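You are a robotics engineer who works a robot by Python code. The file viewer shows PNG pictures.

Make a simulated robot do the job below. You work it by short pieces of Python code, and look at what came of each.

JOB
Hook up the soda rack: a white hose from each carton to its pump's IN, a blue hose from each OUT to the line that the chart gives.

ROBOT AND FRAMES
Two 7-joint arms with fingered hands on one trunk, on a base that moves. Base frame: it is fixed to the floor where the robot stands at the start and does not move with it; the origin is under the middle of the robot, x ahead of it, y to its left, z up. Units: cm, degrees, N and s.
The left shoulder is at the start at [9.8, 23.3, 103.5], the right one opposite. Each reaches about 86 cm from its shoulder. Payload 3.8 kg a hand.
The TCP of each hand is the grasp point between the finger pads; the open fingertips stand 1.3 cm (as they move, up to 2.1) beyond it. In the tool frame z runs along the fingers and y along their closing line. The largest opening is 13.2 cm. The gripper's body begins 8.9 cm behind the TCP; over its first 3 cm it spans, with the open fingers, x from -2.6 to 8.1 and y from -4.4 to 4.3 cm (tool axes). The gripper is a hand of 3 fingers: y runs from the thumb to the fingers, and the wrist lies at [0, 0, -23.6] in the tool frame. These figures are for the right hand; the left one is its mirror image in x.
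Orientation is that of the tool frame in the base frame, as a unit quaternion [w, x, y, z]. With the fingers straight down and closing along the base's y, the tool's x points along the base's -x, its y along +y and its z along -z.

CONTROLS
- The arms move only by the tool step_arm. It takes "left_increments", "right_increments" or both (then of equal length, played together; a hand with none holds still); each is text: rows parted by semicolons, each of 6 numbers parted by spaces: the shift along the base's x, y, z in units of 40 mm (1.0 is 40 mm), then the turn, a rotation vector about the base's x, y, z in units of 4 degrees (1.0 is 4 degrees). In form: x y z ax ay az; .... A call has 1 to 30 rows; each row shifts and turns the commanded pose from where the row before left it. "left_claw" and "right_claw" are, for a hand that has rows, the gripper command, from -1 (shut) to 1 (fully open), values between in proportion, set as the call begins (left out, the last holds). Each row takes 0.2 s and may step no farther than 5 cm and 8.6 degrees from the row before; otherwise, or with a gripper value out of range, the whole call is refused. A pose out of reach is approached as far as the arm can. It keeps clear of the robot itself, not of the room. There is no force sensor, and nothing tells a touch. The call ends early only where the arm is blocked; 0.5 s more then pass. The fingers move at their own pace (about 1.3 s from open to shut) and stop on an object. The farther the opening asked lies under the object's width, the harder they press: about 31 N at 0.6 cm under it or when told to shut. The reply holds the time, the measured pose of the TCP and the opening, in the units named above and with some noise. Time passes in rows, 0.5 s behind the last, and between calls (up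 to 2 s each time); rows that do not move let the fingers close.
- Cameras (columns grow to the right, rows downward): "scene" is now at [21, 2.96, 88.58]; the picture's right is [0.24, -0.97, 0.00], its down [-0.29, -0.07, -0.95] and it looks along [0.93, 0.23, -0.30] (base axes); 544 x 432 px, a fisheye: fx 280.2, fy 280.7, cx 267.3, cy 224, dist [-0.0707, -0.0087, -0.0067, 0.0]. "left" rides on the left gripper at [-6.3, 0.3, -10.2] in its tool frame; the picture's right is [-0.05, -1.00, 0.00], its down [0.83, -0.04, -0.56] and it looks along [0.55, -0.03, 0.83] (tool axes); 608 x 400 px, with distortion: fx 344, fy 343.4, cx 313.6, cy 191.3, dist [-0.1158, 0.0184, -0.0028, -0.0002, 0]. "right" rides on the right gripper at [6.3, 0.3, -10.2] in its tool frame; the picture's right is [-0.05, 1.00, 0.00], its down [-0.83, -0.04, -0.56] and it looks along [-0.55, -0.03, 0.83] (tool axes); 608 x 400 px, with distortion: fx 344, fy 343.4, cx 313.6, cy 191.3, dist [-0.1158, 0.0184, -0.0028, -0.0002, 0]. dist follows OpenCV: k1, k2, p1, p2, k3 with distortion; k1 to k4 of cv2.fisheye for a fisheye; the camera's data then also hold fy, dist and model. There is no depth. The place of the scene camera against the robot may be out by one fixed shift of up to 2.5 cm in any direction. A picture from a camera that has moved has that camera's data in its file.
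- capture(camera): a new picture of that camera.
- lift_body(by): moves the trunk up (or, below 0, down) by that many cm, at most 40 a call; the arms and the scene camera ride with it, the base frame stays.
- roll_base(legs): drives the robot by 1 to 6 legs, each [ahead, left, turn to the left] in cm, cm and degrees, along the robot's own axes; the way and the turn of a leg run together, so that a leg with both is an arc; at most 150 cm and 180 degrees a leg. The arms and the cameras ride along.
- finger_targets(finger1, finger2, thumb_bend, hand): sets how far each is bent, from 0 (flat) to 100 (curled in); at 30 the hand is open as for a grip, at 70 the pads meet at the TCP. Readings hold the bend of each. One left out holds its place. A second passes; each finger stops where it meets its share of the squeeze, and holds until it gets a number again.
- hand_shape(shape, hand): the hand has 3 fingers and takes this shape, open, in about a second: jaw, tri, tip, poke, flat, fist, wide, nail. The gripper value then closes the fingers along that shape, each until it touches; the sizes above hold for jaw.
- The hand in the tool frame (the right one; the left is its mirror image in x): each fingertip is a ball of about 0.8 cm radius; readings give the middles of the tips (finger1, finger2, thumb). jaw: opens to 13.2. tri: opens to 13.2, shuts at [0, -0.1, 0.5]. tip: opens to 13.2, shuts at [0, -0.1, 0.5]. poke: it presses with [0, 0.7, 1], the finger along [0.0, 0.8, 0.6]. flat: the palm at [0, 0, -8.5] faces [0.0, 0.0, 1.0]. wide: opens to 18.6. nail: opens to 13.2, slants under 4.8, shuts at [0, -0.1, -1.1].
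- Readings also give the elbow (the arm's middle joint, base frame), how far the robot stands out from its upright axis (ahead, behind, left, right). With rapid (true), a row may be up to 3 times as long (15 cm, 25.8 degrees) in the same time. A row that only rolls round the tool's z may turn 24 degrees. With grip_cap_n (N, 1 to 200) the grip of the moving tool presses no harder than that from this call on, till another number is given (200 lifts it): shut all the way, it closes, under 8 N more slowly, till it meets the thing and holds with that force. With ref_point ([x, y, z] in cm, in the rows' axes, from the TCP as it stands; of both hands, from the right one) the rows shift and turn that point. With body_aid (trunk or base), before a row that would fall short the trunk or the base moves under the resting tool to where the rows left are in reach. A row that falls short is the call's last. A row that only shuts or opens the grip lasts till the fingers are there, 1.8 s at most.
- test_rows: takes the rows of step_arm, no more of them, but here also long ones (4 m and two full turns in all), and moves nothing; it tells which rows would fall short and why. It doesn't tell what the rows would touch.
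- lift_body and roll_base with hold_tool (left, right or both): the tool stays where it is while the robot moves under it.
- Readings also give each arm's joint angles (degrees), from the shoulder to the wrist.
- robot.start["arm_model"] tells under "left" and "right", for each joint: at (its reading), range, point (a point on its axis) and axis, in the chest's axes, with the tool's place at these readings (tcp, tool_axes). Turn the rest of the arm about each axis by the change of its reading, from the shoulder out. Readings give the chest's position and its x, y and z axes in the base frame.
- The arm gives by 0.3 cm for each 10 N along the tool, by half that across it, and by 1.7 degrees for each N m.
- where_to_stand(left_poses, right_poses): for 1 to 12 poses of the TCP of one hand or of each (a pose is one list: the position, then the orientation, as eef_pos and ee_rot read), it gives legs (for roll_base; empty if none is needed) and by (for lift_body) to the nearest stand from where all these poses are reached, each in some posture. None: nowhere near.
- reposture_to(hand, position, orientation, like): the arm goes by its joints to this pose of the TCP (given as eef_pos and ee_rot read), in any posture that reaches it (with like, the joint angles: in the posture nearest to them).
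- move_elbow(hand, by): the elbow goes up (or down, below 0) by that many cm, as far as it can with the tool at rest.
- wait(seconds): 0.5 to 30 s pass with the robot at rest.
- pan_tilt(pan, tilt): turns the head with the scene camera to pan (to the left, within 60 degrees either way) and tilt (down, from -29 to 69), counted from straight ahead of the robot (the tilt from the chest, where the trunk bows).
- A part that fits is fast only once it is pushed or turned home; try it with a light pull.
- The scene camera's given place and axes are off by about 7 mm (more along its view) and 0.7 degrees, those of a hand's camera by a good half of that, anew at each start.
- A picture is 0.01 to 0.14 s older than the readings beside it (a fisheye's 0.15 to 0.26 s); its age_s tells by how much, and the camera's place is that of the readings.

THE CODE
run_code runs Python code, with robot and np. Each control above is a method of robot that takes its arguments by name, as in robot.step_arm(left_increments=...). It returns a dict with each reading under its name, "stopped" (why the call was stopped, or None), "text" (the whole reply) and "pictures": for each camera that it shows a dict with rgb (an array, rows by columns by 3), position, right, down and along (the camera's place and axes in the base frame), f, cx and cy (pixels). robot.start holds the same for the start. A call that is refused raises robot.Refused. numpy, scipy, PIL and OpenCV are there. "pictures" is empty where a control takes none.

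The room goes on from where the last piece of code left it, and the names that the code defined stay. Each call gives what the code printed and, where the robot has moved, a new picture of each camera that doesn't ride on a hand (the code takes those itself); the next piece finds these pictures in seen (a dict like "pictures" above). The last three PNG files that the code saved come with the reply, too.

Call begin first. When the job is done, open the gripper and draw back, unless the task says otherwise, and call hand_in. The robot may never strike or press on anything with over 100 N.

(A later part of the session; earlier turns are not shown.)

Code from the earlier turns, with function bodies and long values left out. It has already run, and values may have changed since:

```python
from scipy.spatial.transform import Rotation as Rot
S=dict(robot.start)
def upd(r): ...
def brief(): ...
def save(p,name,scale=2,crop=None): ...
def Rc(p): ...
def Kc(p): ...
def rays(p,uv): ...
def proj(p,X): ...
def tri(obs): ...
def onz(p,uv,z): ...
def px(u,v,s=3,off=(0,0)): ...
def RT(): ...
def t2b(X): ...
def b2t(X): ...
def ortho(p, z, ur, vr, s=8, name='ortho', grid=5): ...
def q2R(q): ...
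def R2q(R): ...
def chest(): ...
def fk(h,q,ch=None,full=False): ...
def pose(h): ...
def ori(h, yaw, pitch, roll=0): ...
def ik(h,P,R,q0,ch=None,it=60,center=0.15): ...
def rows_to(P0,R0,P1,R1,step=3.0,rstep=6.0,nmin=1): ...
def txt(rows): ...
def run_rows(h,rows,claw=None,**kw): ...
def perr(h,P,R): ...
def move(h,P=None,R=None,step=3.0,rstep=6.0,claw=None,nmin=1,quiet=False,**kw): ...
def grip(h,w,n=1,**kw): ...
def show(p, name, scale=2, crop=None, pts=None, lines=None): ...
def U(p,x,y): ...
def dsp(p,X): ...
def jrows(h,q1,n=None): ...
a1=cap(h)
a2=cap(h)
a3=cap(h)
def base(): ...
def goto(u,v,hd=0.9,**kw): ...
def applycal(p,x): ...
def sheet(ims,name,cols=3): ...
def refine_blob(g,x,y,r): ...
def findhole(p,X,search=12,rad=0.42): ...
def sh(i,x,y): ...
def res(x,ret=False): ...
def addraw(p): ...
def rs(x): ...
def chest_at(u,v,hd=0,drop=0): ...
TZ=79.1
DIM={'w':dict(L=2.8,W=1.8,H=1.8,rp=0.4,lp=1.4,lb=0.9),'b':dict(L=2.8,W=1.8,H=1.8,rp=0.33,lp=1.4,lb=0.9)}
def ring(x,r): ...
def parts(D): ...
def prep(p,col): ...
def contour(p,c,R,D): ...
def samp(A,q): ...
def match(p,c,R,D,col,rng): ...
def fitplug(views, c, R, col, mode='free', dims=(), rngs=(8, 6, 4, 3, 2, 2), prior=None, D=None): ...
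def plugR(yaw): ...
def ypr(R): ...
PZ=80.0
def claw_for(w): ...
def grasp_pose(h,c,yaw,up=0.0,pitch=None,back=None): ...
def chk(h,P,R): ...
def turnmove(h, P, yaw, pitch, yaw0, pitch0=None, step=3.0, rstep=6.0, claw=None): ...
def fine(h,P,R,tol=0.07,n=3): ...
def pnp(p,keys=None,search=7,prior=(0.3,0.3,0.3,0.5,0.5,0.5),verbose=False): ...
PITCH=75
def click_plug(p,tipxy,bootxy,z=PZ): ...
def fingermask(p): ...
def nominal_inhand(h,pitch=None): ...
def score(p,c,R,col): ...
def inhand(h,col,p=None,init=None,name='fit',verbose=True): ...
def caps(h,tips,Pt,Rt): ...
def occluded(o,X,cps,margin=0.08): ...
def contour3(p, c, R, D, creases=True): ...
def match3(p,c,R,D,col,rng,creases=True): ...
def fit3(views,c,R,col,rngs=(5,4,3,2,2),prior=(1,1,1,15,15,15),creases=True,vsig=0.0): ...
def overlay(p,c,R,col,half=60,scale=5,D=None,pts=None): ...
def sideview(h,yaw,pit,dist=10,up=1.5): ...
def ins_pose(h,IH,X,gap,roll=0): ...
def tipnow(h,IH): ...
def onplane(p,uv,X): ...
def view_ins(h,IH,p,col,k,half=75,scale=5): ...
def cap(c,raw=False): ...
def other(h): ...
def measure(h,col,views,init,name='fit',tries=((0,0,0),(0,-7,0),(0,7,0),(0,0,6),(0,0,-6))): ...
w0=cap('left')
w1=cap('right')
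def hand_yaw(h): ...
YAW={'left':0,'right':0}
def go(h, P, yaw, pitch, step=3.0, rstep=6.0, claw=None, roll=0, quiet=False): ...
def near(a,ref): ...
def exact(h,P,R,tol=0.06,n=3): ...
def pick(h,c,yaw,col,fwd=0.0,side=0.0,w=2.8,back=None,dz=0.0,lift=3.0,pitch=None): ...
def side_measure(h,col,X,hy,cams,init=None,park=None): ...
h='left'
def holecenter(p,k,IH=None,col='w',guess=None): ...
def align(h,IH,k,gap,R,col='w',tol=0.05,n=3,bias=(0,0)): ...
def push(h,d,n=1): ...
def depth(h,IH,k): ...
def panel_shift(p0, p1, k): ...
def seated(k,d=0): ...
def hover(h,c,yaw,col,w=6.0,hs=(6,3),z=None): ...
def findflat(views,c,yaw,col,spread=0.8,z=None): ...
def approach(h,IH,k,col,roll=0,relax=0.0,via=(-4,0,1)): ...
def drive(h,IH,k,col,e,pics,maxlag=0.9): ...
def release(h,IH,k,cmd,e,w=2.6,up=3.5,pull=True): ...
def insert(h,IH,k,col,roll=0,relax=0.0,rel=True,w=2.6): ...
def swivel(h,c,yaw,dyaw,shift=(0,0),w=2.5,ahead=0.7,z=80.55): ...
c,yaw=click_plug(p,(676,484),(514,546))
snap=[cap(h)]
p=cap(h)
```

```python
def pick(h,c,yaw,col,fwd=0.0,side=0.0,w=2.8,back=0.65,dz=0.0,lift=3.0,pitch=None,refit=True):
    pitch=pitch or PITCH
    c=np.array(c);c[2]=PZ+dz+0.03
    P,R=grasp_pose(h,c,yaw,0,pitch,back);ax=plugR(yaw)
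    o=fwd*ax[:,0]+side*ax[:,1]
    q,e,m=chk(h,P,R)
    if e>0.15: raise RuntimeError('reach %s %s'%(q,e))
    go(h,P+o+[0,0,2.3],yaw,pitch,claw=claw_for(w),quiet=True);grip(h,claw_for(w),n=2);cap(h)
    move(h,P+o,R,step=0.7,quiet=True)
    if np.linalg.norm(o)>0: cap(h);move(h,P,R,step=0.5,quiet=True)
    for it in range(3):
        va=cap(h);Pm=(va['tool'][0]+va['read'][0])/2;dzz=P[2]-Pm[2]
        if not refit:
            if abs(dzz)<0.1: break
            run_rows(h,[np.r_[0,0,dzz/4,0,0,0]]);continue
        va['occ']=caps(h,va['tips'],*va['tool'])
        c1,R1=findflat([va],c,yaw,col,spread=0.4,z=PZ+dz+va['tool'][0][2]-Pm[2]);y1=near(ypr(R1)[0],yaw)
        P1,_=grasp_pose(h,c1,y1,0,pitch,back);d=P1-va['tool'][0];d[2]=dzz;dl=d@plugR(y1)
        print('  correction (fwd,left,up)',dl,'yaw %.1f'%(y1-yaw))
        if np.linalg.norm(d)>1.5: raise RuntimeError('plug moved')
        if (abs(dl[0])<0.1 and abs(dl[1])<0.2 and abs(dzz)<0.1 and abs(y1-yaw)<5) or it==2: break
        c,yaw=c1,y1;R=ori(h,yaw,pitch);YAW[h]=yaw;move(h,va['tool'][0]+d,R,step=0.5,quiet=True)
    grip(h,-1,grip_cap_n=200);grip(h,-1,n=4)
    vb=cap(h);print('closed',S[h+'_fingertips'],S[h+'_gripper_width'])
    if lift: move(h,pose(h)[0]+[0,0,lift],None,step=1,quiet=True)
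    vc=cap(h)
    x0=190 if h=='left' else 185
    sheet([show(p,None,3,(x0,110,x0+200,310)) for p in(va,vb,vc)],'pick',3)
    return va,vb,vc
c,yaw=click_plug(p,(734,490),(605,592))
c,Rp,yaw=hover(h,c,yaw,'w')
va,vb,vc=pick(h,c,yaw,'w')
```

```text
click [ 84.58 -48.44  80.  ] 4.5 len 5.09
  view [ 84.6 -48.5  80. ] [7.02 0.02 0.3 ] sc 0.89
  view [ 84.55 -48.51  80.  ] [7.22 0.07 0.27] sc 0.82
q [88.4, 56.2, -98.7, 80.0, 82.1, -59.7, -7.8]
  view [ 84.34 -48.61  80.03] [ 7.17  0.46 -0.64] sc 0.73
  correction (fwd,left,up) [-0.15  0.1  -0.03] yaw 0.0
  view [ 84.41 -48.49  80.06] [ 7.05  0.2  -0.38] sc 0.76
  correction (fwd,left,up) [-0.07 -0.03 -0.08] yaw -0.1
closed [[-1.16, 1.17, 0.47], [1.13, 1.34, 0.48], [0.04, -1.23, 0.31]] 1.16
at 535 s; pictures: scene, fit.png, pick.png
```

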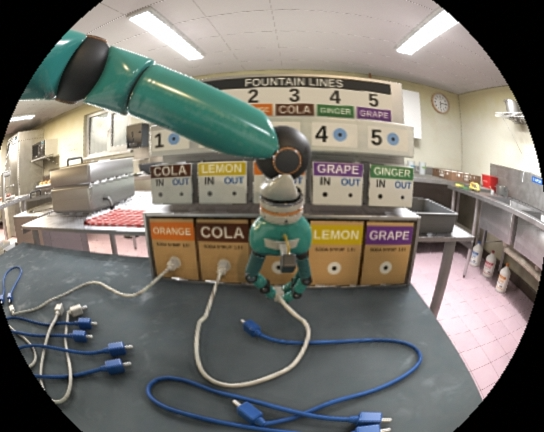

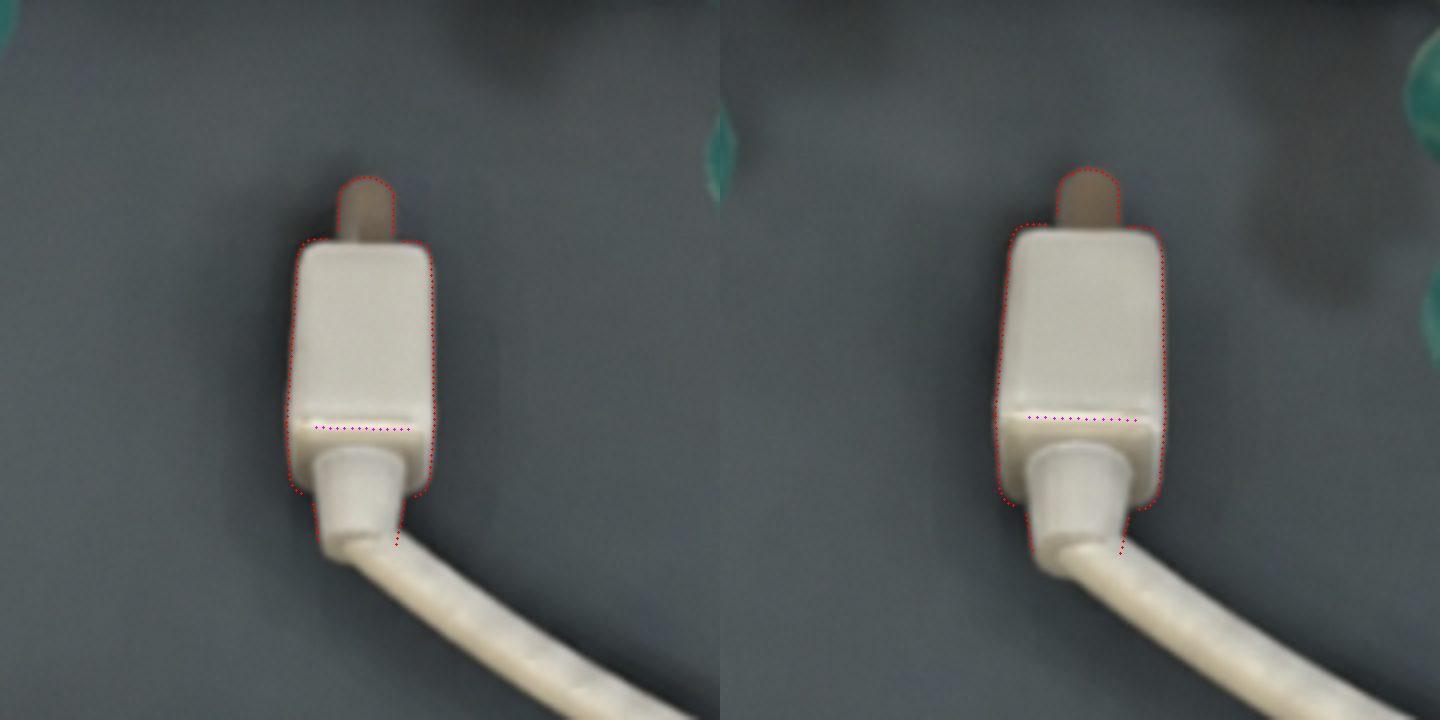

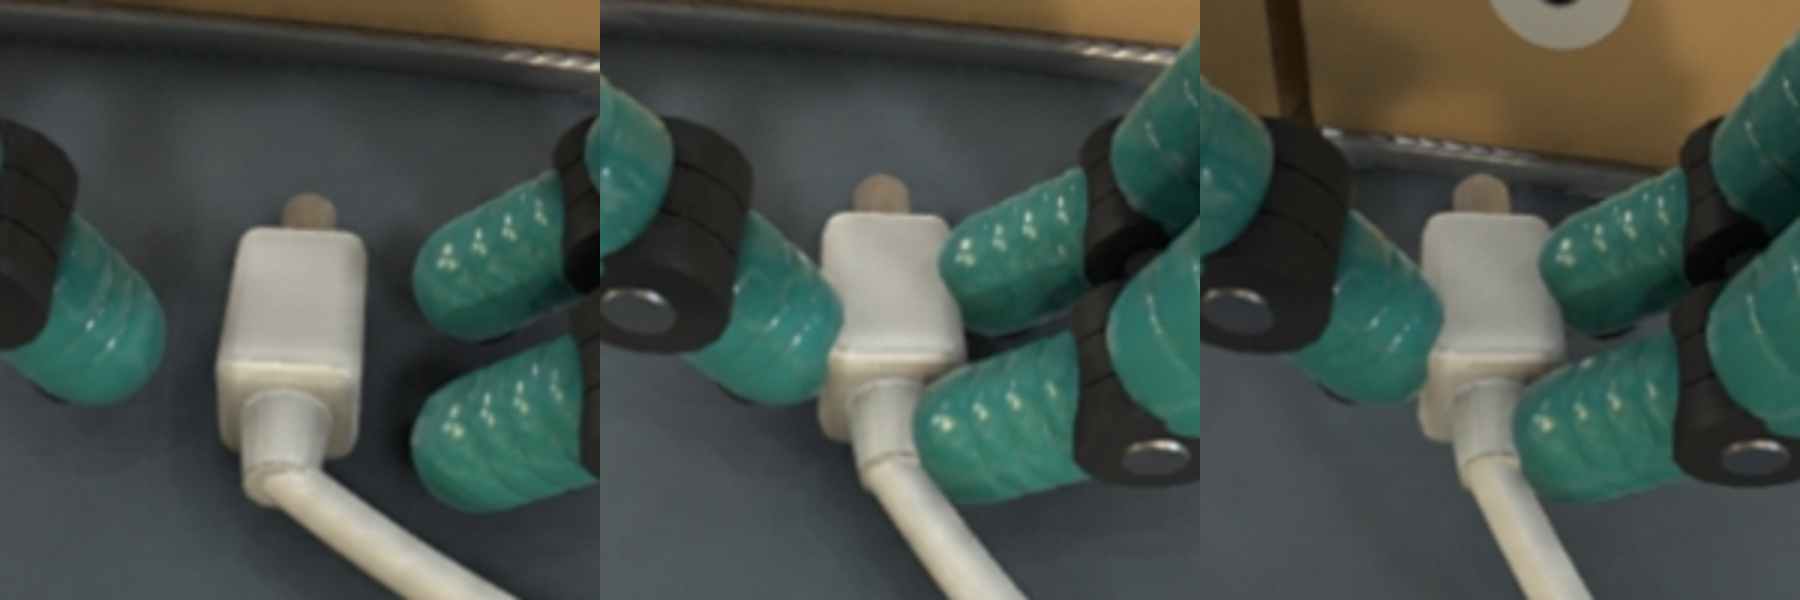

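```python
go(h,t2b([83,-44,93]),0,PITCH,step=1.5,quiet=True)
goto(19.3,-42,-22,hold_tool='left')
IH,views=side_measure('left','w',(78,-35,96),-30,[(64,50,10,2),(72,62,9,3)])
go('right',t2b([52,-72,104]),0,70,claw=0,quiet=True)
```

```text
base [ 19.67 -41.94 -21.9 ] None
  sc 0.59 c [ 0.61 -0.07  0.81] tip [ 3.3  -0.4   1.52] ypr [ 6.73 -0.26  5.67] off 0.04
  sc 0.59 c [ 0.61 -0.07  0.81] tip [ 3.29 -0.4   1.51] ypr [ 6.74 -0.26  5.93] off 0.04
  sc 0.57 c [ 0.61 -0.07  0.81] tip [ 3.29 -0.4   1.52] ypr [ 6.77 -0.14  5.81] off 0.04
at 551 s; pictures: scene, fit.png
```

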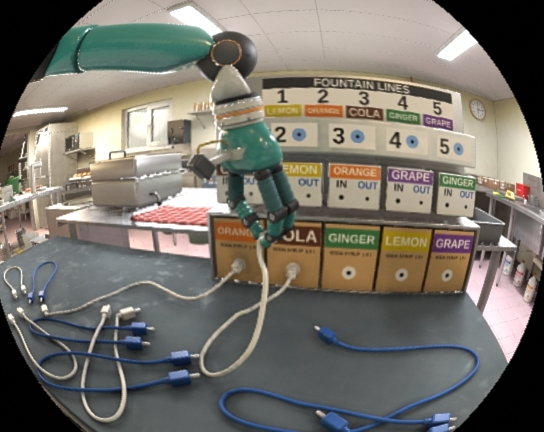

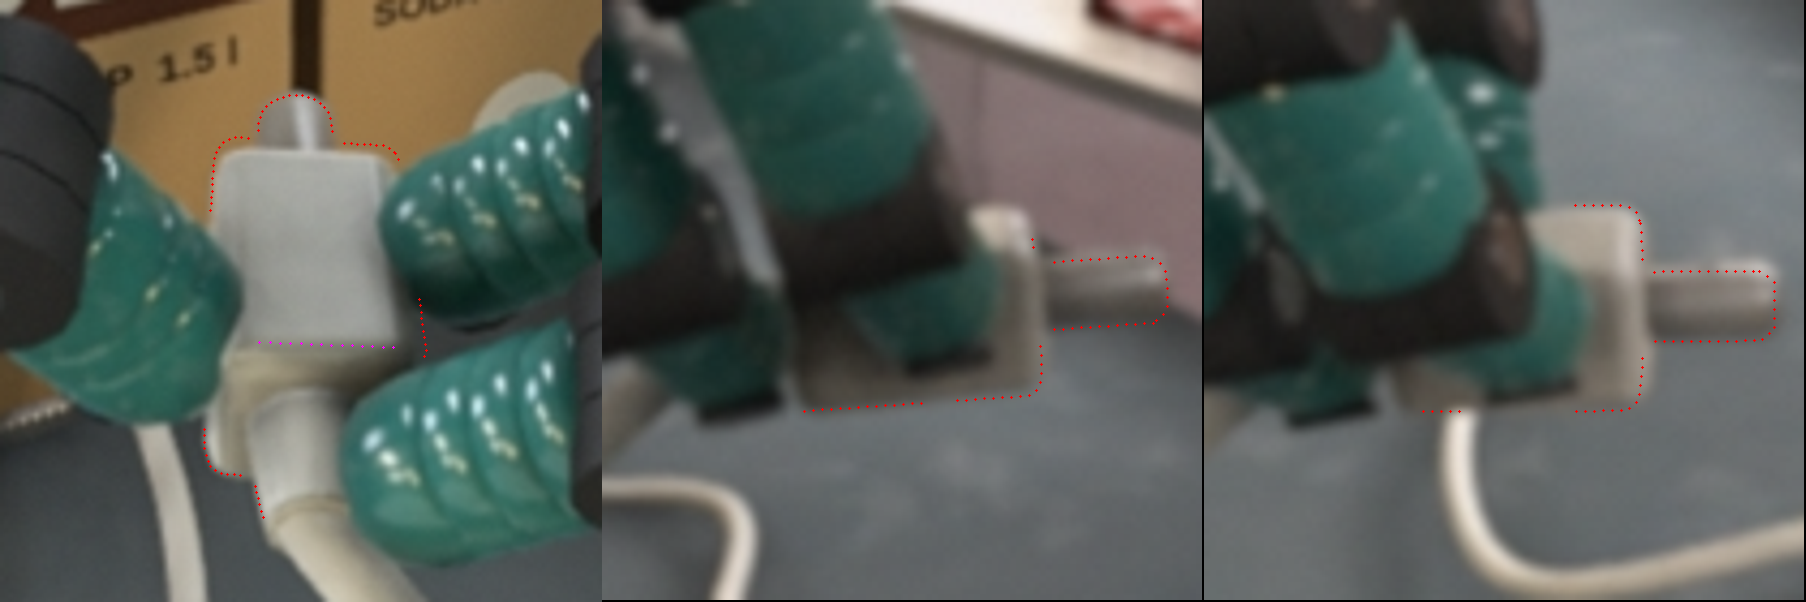

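```python
D0=dict(DIM['w']);Pt,Rt=views[0]['tool']
for L,W,lp in [(2.75,1.69,1.42),(2.7,1.6,1.45),(2.7,1.6,1.55),(2.65,1.6,1.5),(2.6,1.6,1.5),(2.6,1.55,1.55),(2.7,1.64,1.5),(2.6,1.6,1.6)]:
    DIM['w'].update(L=L,W=W,H=W,lp=lp);o=[]
    for dp in (0,-4):
        c,R,sc,off=fit3(views,Pt+Rt@IH[0],Rt@IH[1]@Rot.from_rotvec(np.radians([0,dp,0])).as_matrix(),'w',rngs=(4,3,2,2),vsig=0.06);o.append((sc,c,R))
    sc,c,R=max(o,key=lambda x:x[0])
    sc2=fit3([w0,w1],*(lambda P_,R_:(P_+R_@np.array([0.45,0.22,0.9]),R_@nominal_inhand('left')[1]@Rot.from_rotvec(np.radians([2,-11,0])).as_matrix()))(*w0['tool']),'w',rngs=(4,3,2,2),vsig=0.06)[2]
    sc3=fit3([a1,a2,a3],t2b([70.98,-2.02,80.04]),plugR(43.85),'w',rngs=(4,3,2,2),vsig=0.06)[2]
    print(L,W,lp,'sc %.2f %.2f %.2f'%(sc,sc2,sc3),'tip',(c+(L/2+lp)*R[:,0]-Pt)@Rt,ypr(ori(h,0,PITCH)@Rt.T@R))
DIM['w'].update(D0)
```

```text
2.75 1.69 1.42 sc 0.58 0.77 0.86 tip [ 3.3  -0.4   1.52] [ 6.81 -0.27  6.11]
2.7 1.6 1.45 sc 0.61 0.77 0.82 tip [ 3.31 -0.44  1.49] [ 7.05 -2.04  5.1 ]
2.7 1.6 1.55 sc 0.59 0.73 0.77 tip [ 3.36 -0.46  1.52] [ 7.16 -0.95  5.31]
2.65 1.6 1.5 sc 0.59 0.77 0.80 tip [ 3.32 -0.45  1.53] [ 7.1  -0.28  6.2 ]
2.6 1.6 1.5 sc 0.61 0.75 0.80 tip [ 3.32 -0.45  1.52] [ 7.06 -0.67  5.95]
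2.6 1.55 1.55 sc 0.54 0.71 0.75 tip [ 3.39 -0.48  1.57] [ 6.7  -0.44  3.36]
2.7 1.64 1.5 sc 0.61 0.78 0.84 tip [ 3.32 -0.43  1.51] [ 6.95 -1.22  5.28]
2.6 1.6 1.6 sc 0.57 0.73 0.74 tip [ 3.36 -0.45  1.55] [6.97 0.21 5.36]
at 551 s; pictures: none, as the robot has not moved
```

```python
for k_ in 'wb': DIM[k_].update(L=2.72,W=1.64,H=1.64,lp=1.435)
IH=measure(h,'w',views,IH,name=None or 'fit',tries=((0,0,0),(0,-3,0)))
st=insert('left',IH,'I1','w');print(st)
```

```text
sc 0.58 c [ 0.61 -0.1   0.84] tip [ 3.29 -0.45  1.55] ypr [ 7.31 -0.23  5.7 ] off 0.03
  sc 0.57 c [ 0.61 -0.1   0.83] tip [ 3.29 -0.45  1.55] ypr [ 7.33 -0.02  6.19] off 0.03
  gap 1.22  dv -0.04 dz 0.02 | hole off [ 0.13 -0.01] r 0.46 con 95 n 36
  gap 0.65  dv -0.02 dz -0.02 | hole off [-0.01 -0.01] r 0.46 con 80 n 26
  cmd 0.10 [ 0.13  0.09 -0.02]
  cmd 0.50 [ 0.22  0.09 -0.07]
  cmd 0.80 [0.7  0.12 0.1 ]
  cmd 1.10 [0.84 0.07 0.12]
  cmd 1.40 [0.89 0.13 0.05]
  cmd 1.70 [1.19 0.11 0.06]
  cmd 2.00 [1.29 0.1  0.07]
  cmd 2.23 [1.4  0.08 0.05]
  cmd 2.34 [1.43 0.03 0.09]
  after light pull [ 1.2   0.1  -0.03]
(True, np.float64(2.341368328687677), array([1.43, 0.03, 0.09]))
at 566 s; pictures: scene, fit.png, ins.png
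```

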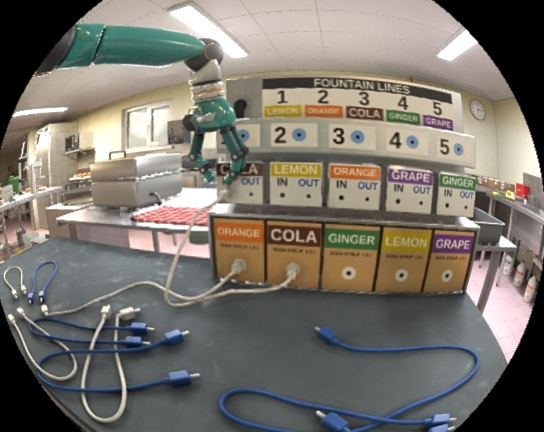

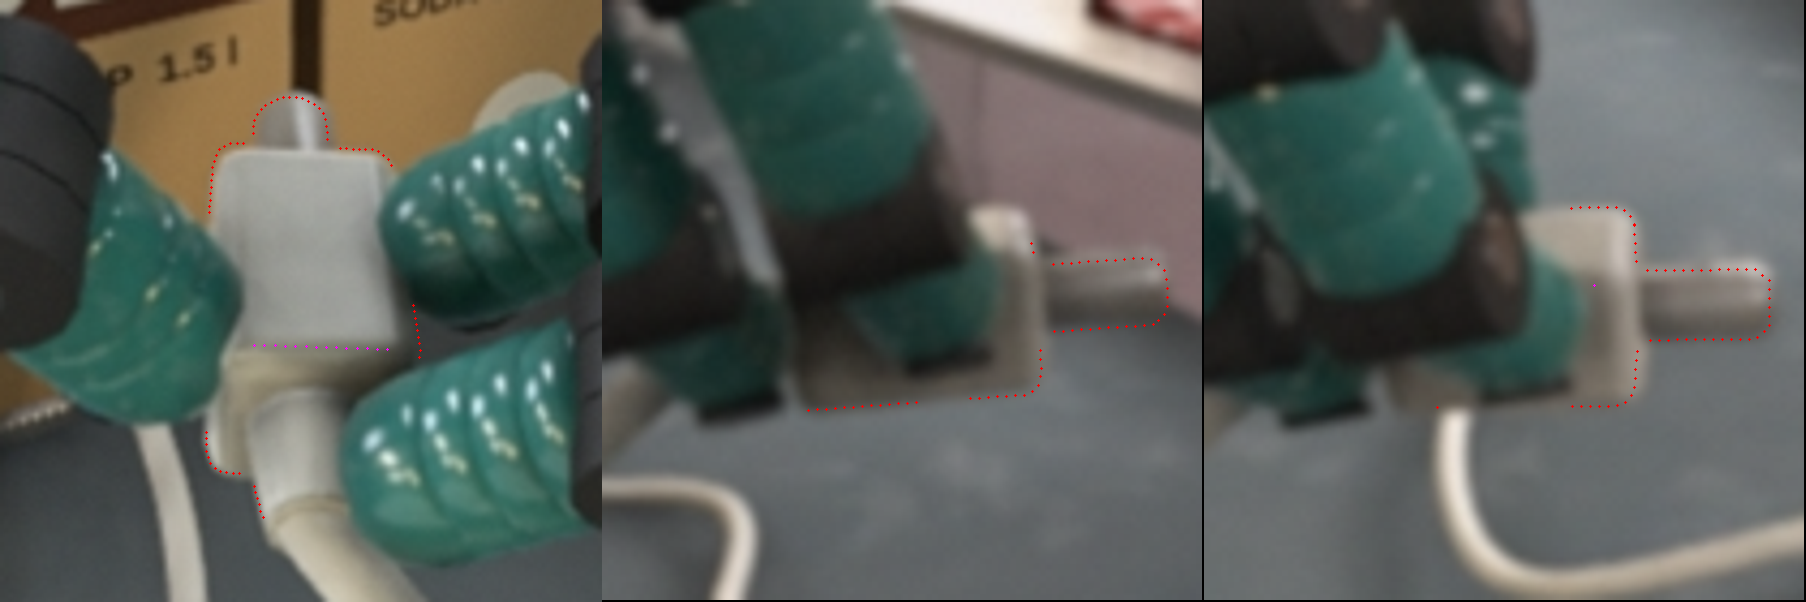

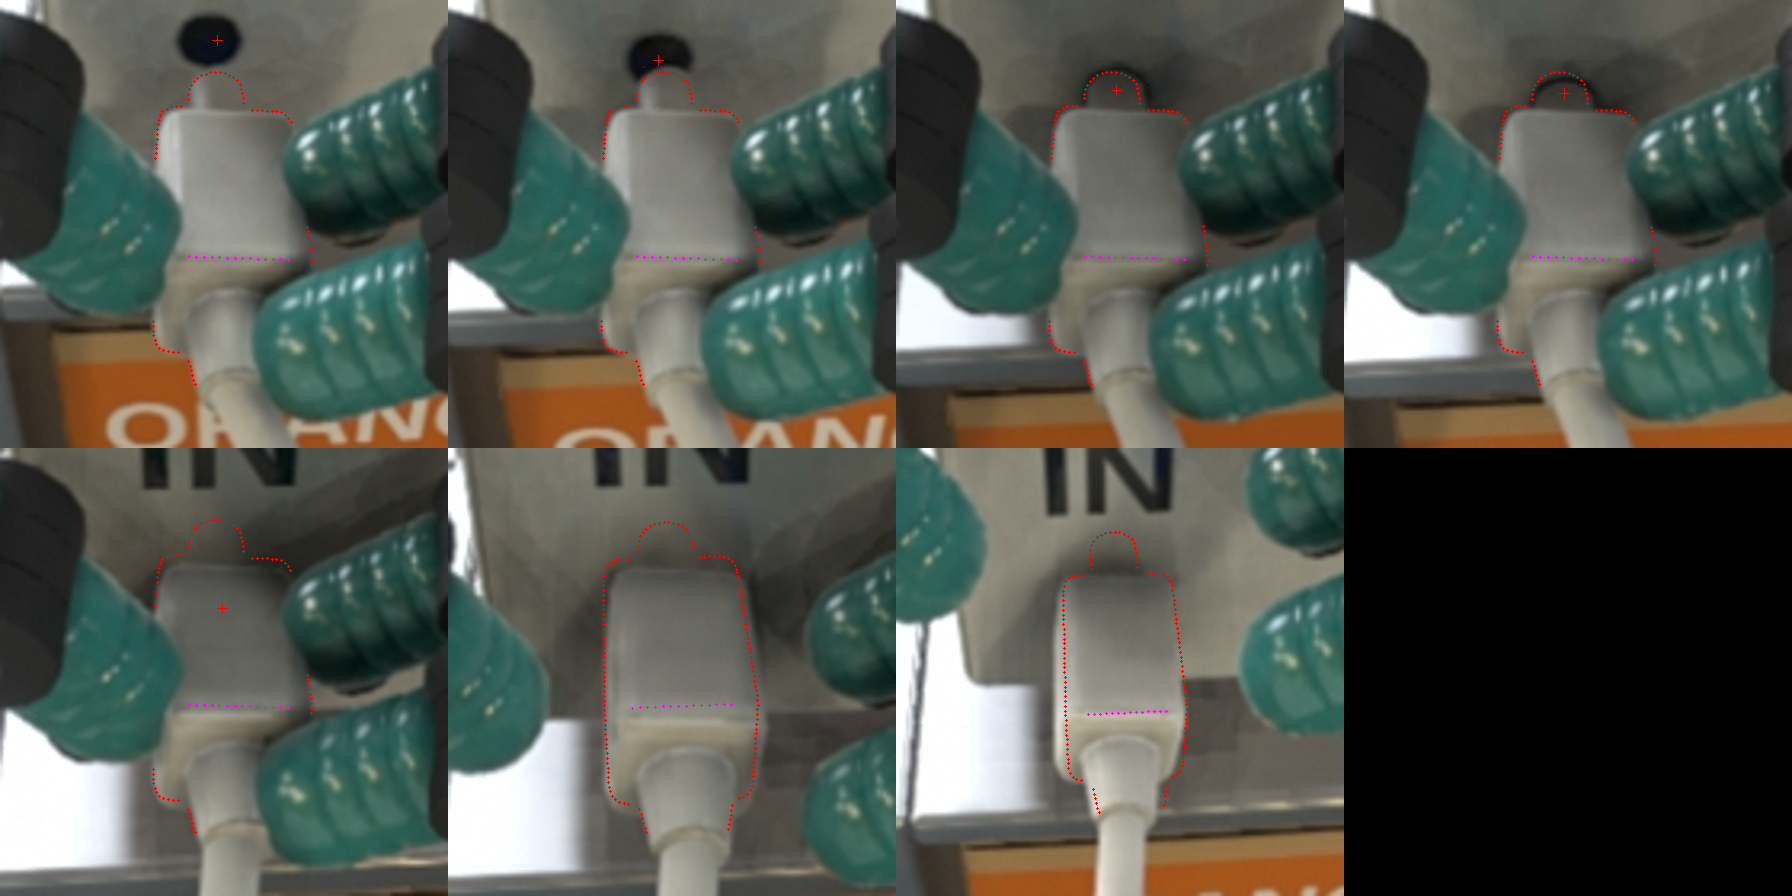

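```python
go(h,t2b([85,-20,105]),-20,70,step=2,quiet=True)
go(h,t2b([86,-13,101]),-55,55,claw=claw_for(8));upd(robot.wait(seconds=0.5))
p=cap(h);q,ks=pnp(p);print(ks)
q['occ']=caps(h,p['tips'],*p['tool'])
c,R,sc,_=fit3([q],*seated('I1'),'w',rngs=(4,3,2,2),prior=(1,.1,.1,30,3,3));print(b2t(c-seated('I1')[0]),ypr(R),sc)
sheet([overlay(q,*seated('I1'),'w',50,8),show(q,None,2,(100,0,500,400))],'fit',2)
```

```text
left at [ 86.   -12.8  101.07] err [-0.    0.2   0.07] q [77.0, 99.4, -82.7, 80.1, 133.4, -51.2, -139.3]
['I2', 'I3', 'I4', 'O1', 'O2', 'O3', 'O5', 'L1', 'L2', 'L3', 'L4', 'L5']
[ 0.03 -0.01 -0.06] [-3.18 -0.75  5.61] 0.5761883564625776
at 570 s; pictures: scene, fit.png
```

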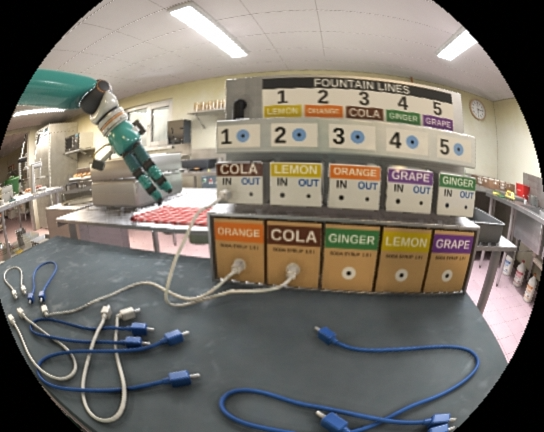

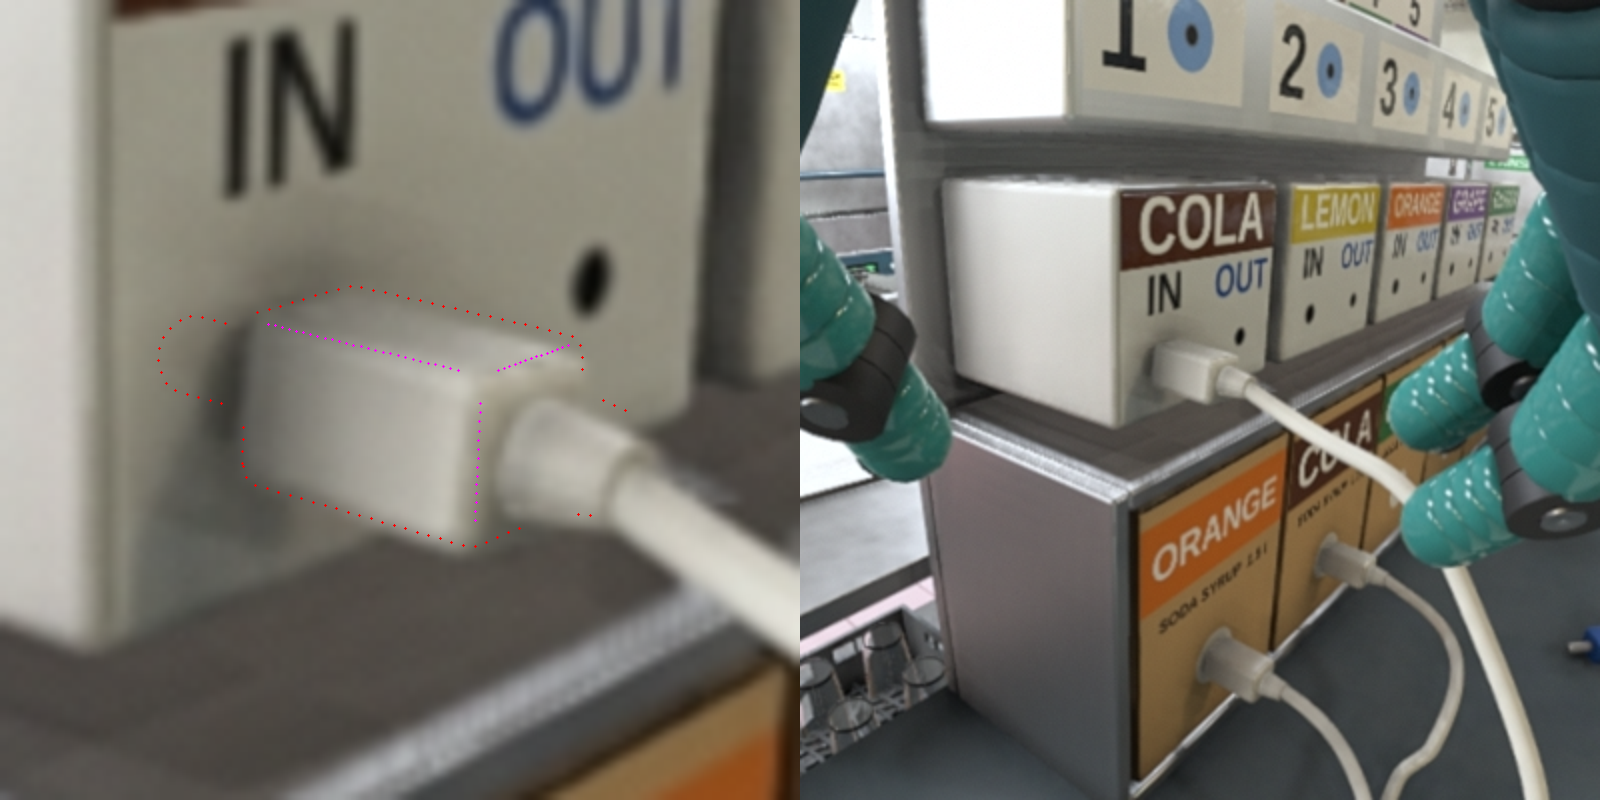

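```python
go(h,t2b([72,-8,106]),-10,75,quiet=True)
goto(19,-12,0)
YAW['left']=12;YAW['right']=22
go('right',t2b([58,-42,106]),0,70,quiet=True)
go(h,t2b([60,2,102]),0,98,claw=1)
p=cap(h);show(p,'l',2)
upd(robot.pan_tilt(pan=10,tilt=42))
s=cap('scene');ortho(s,TZ+0.7,(44,100),(-45,50),16);
```

```text
base [ 18.55 -11.86   0.5 ] None
left at [ 60.03   1.96 102.  ] err [ 0.03 -0.04  0.  ] q [99.6, 56.8, -77.5, 102.2, 108.6, -90.6, -24.2]
at 583 s; pictures: scene, l.png, ortho.png
```

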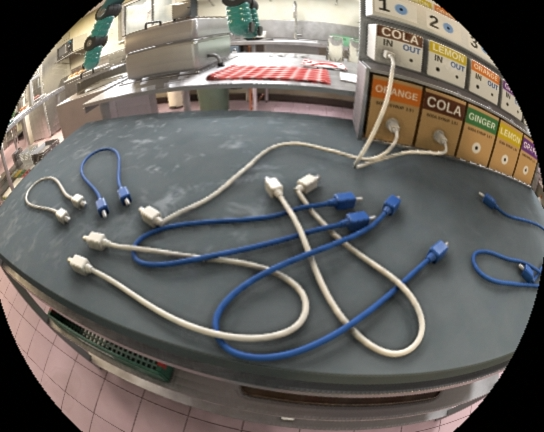

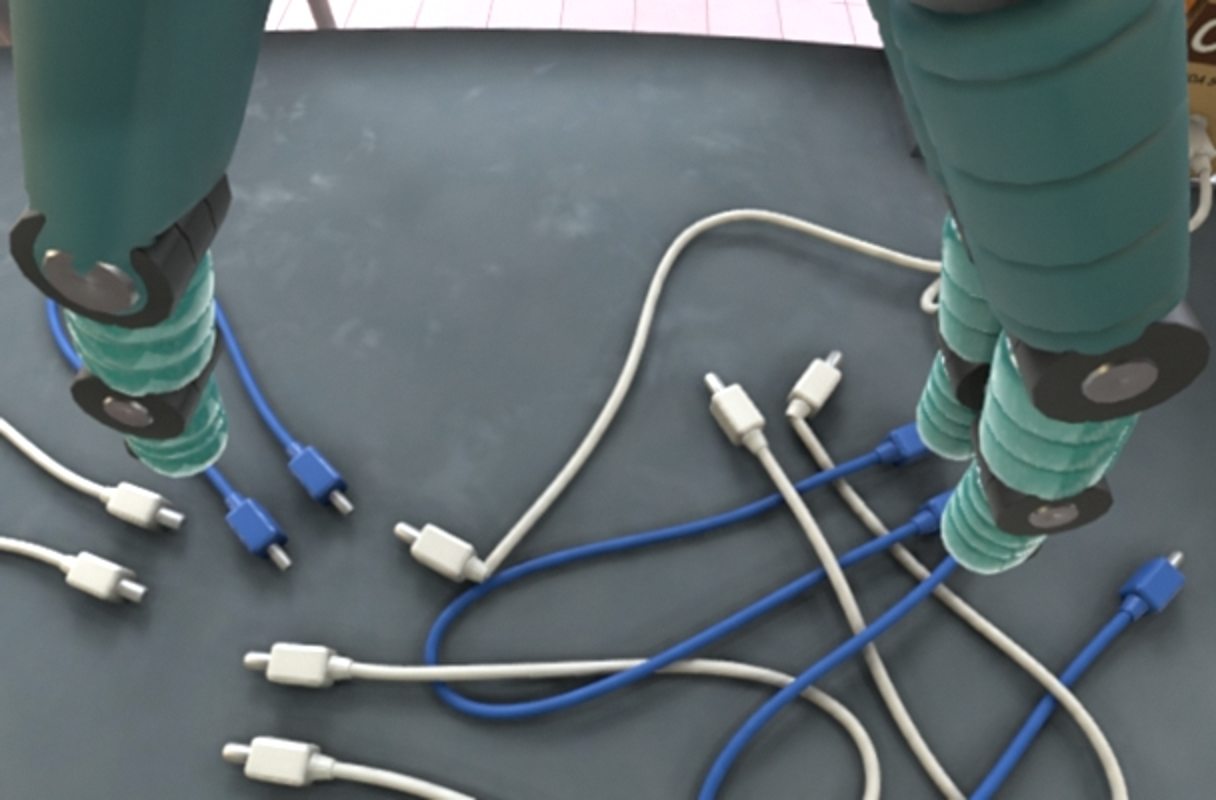

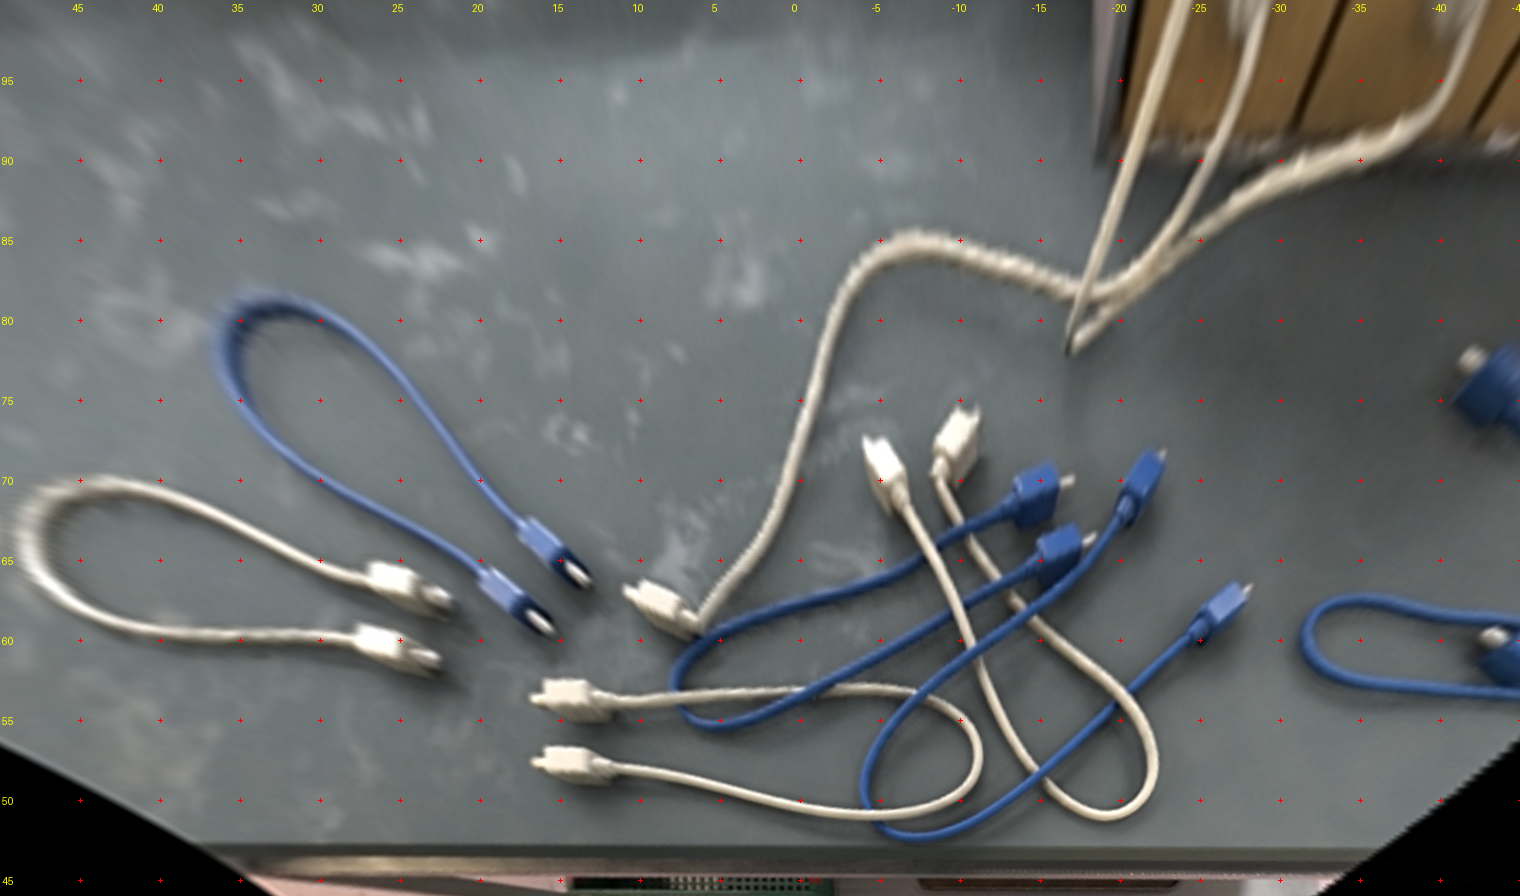

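```python
c,yaw=click_plug(p,(398,528),(484,574))
go('left',t2b([56,18,106]),0,70,claw=0,quiet=True)
goto(19,18,0)
h='right'
P,R=grasp_pose(h,c,yaw,6);print(chk(h,P,R))
go(h,P+[0,0,8],yaw,PITCH,claw=claw_for(6))
c,Rp,yaw=hover(h,c,yaw,'w')
```

```text
click [63.18  9.07 80.  ] 66.6 len 5.0
base [18.63 18.27  0.5 ] None
(array([ 72.,  54., -70., 109.,  77., -69., -86.]), 0.0, 35)
right at [62.84  8.47 94.63] err [-0.07  0.02 -0.11] q [76.4, 56.4, -62.2, 111.7, 84.7, -77.9, -85.7]
  view [63.19  9.2  80.  ] [65.38 -0.09 -6.08] sc 0.83
  view [63.2   9.22 80.  ] [65.46 -0.07 -5.52] sc 0.80
q [66.8, 51.7, -68.1, 107.1, 72.4, -69.1, -87.5]
at 593 s; pictures: scene, fit.png
```

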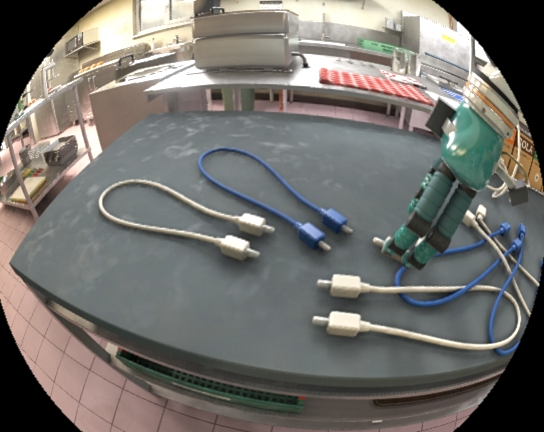

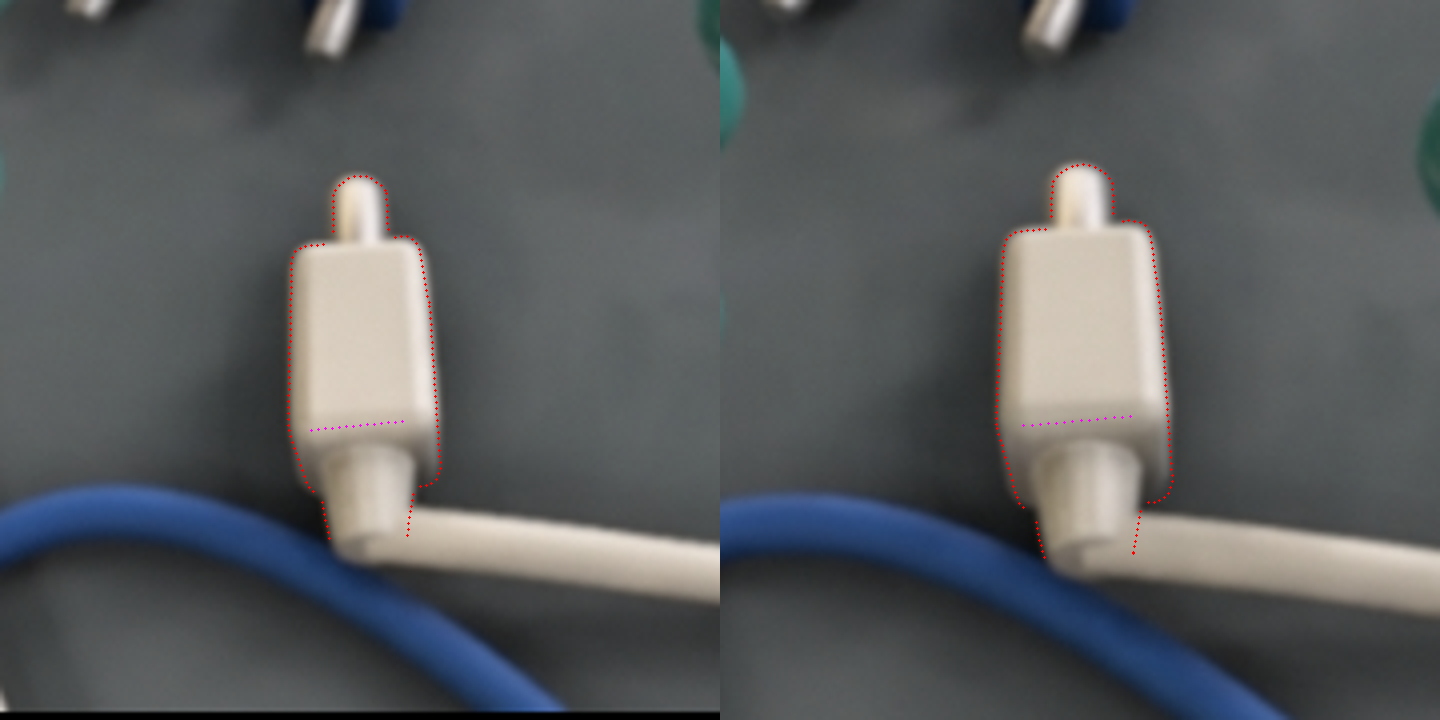

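```python
va,vb,vc=pick(h,c,yaw,'w',fwd=2.0)
```

```text
view [63.11  9.2  80.  ] [63.66  0.02 -0.51] sc 0.81
  correction (fwd,left,up) [-0.2   0.04 -0.15] yaw -1.8
  view [63.1   8.97 79.97] [63.75  0.15 -0.56] sc 0.82
  correction (fwd,left,up) [-0.28  0.06  0.05] yaw 0.1
  view [63.06  9.09 79.95] [63.74  0.11 -0.53] sc 0.83
  correction (fwd,left,up) [ 0.02  0.01 -0.08] yaw -0.0
closed [[1.22, 1.11, 0.37], [-1.24, 1.27, 0.48], [-0.03, -1.39, 0.24]] 1.3
at 602 s; pictures: scene, pick.png
```

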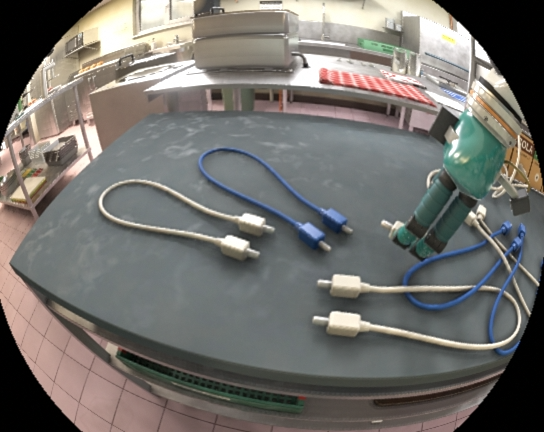

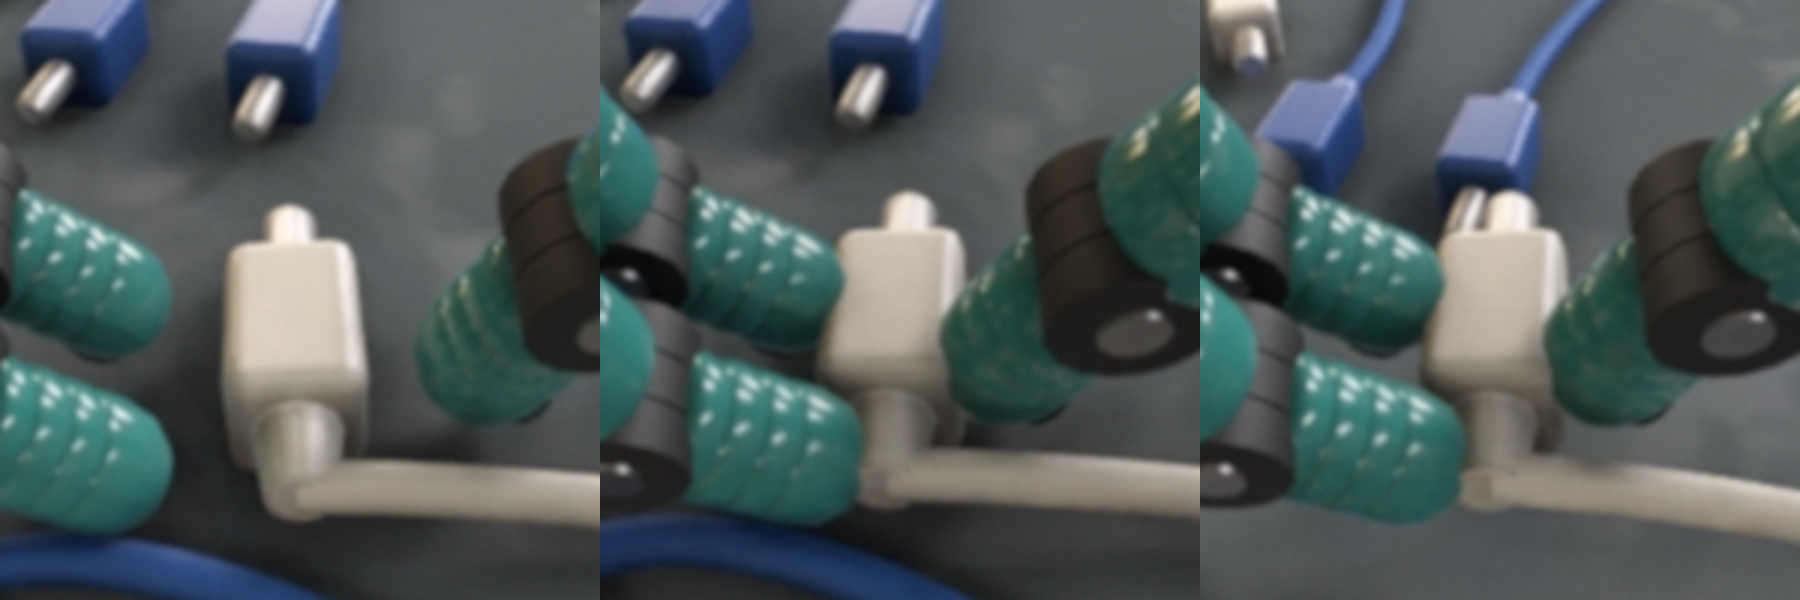

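```python
upd(robot.pan_tilt(pan=-25,tilt=25))
snaps=[]
for X,yaw in [((66,9,88),95),((72,6,95),70),((78,0,99),30)]:
    P=t2b(X);print(chk(h,P,ori(h,yaw,PITCH)))
    go(h,P,yaw,PITCH,step=1.5,rstep=4);snaps.append(cap('scene'))
goto(19.3,-12,0,hold_tool='right')
go(h,t2b([76,-18,102]),10,PITCH,step=1.5);snaps.append(cap('scene'))
sheet([show(p,None,1.6,(20,0,520,400)) for p in snaps[:4]],'sheet',2)
```

```text
(array([  76.,   50.,  -69.,   95.,   90.,  -73., -126.]), 0.0, 42)
right at [66.04  8.79 88.11] err [ 0.04 -0.21  0.11] q [73.8, 49.2, -66.4, 94.9, 88.1, -74.6, -126.0]
(array([  82.,   52.,  -66.,   89.,   91.,  -77., -107.]), 0.0, 38)
right at [71.92  6.   94.91] err [-0.08 -0.   -0.09] q [80.2, 52.0, -63.6, 88.9, 90.2, -77.7, -107.3]
(array([ 87.,  55., -67.,  81.,  87., -78., -74.]), 0.0, 37)
right at [77.92  0.18 98.92] err [-0.08  0.18 -0.08] q [84.1, 53.6, -62.7, 81.0, 84.5, -80.6, -74.7]
base [ 19.38 -12.43   0.6 ] None
right at [ 75.84 -17.93 101.93] err [-0.16  0.07 -0.07] q [92.7, 39.1, -64.4, 82.5, 78.3, -88.9, -37.5]
at 620 s; pictures: scene, sheet.png
```

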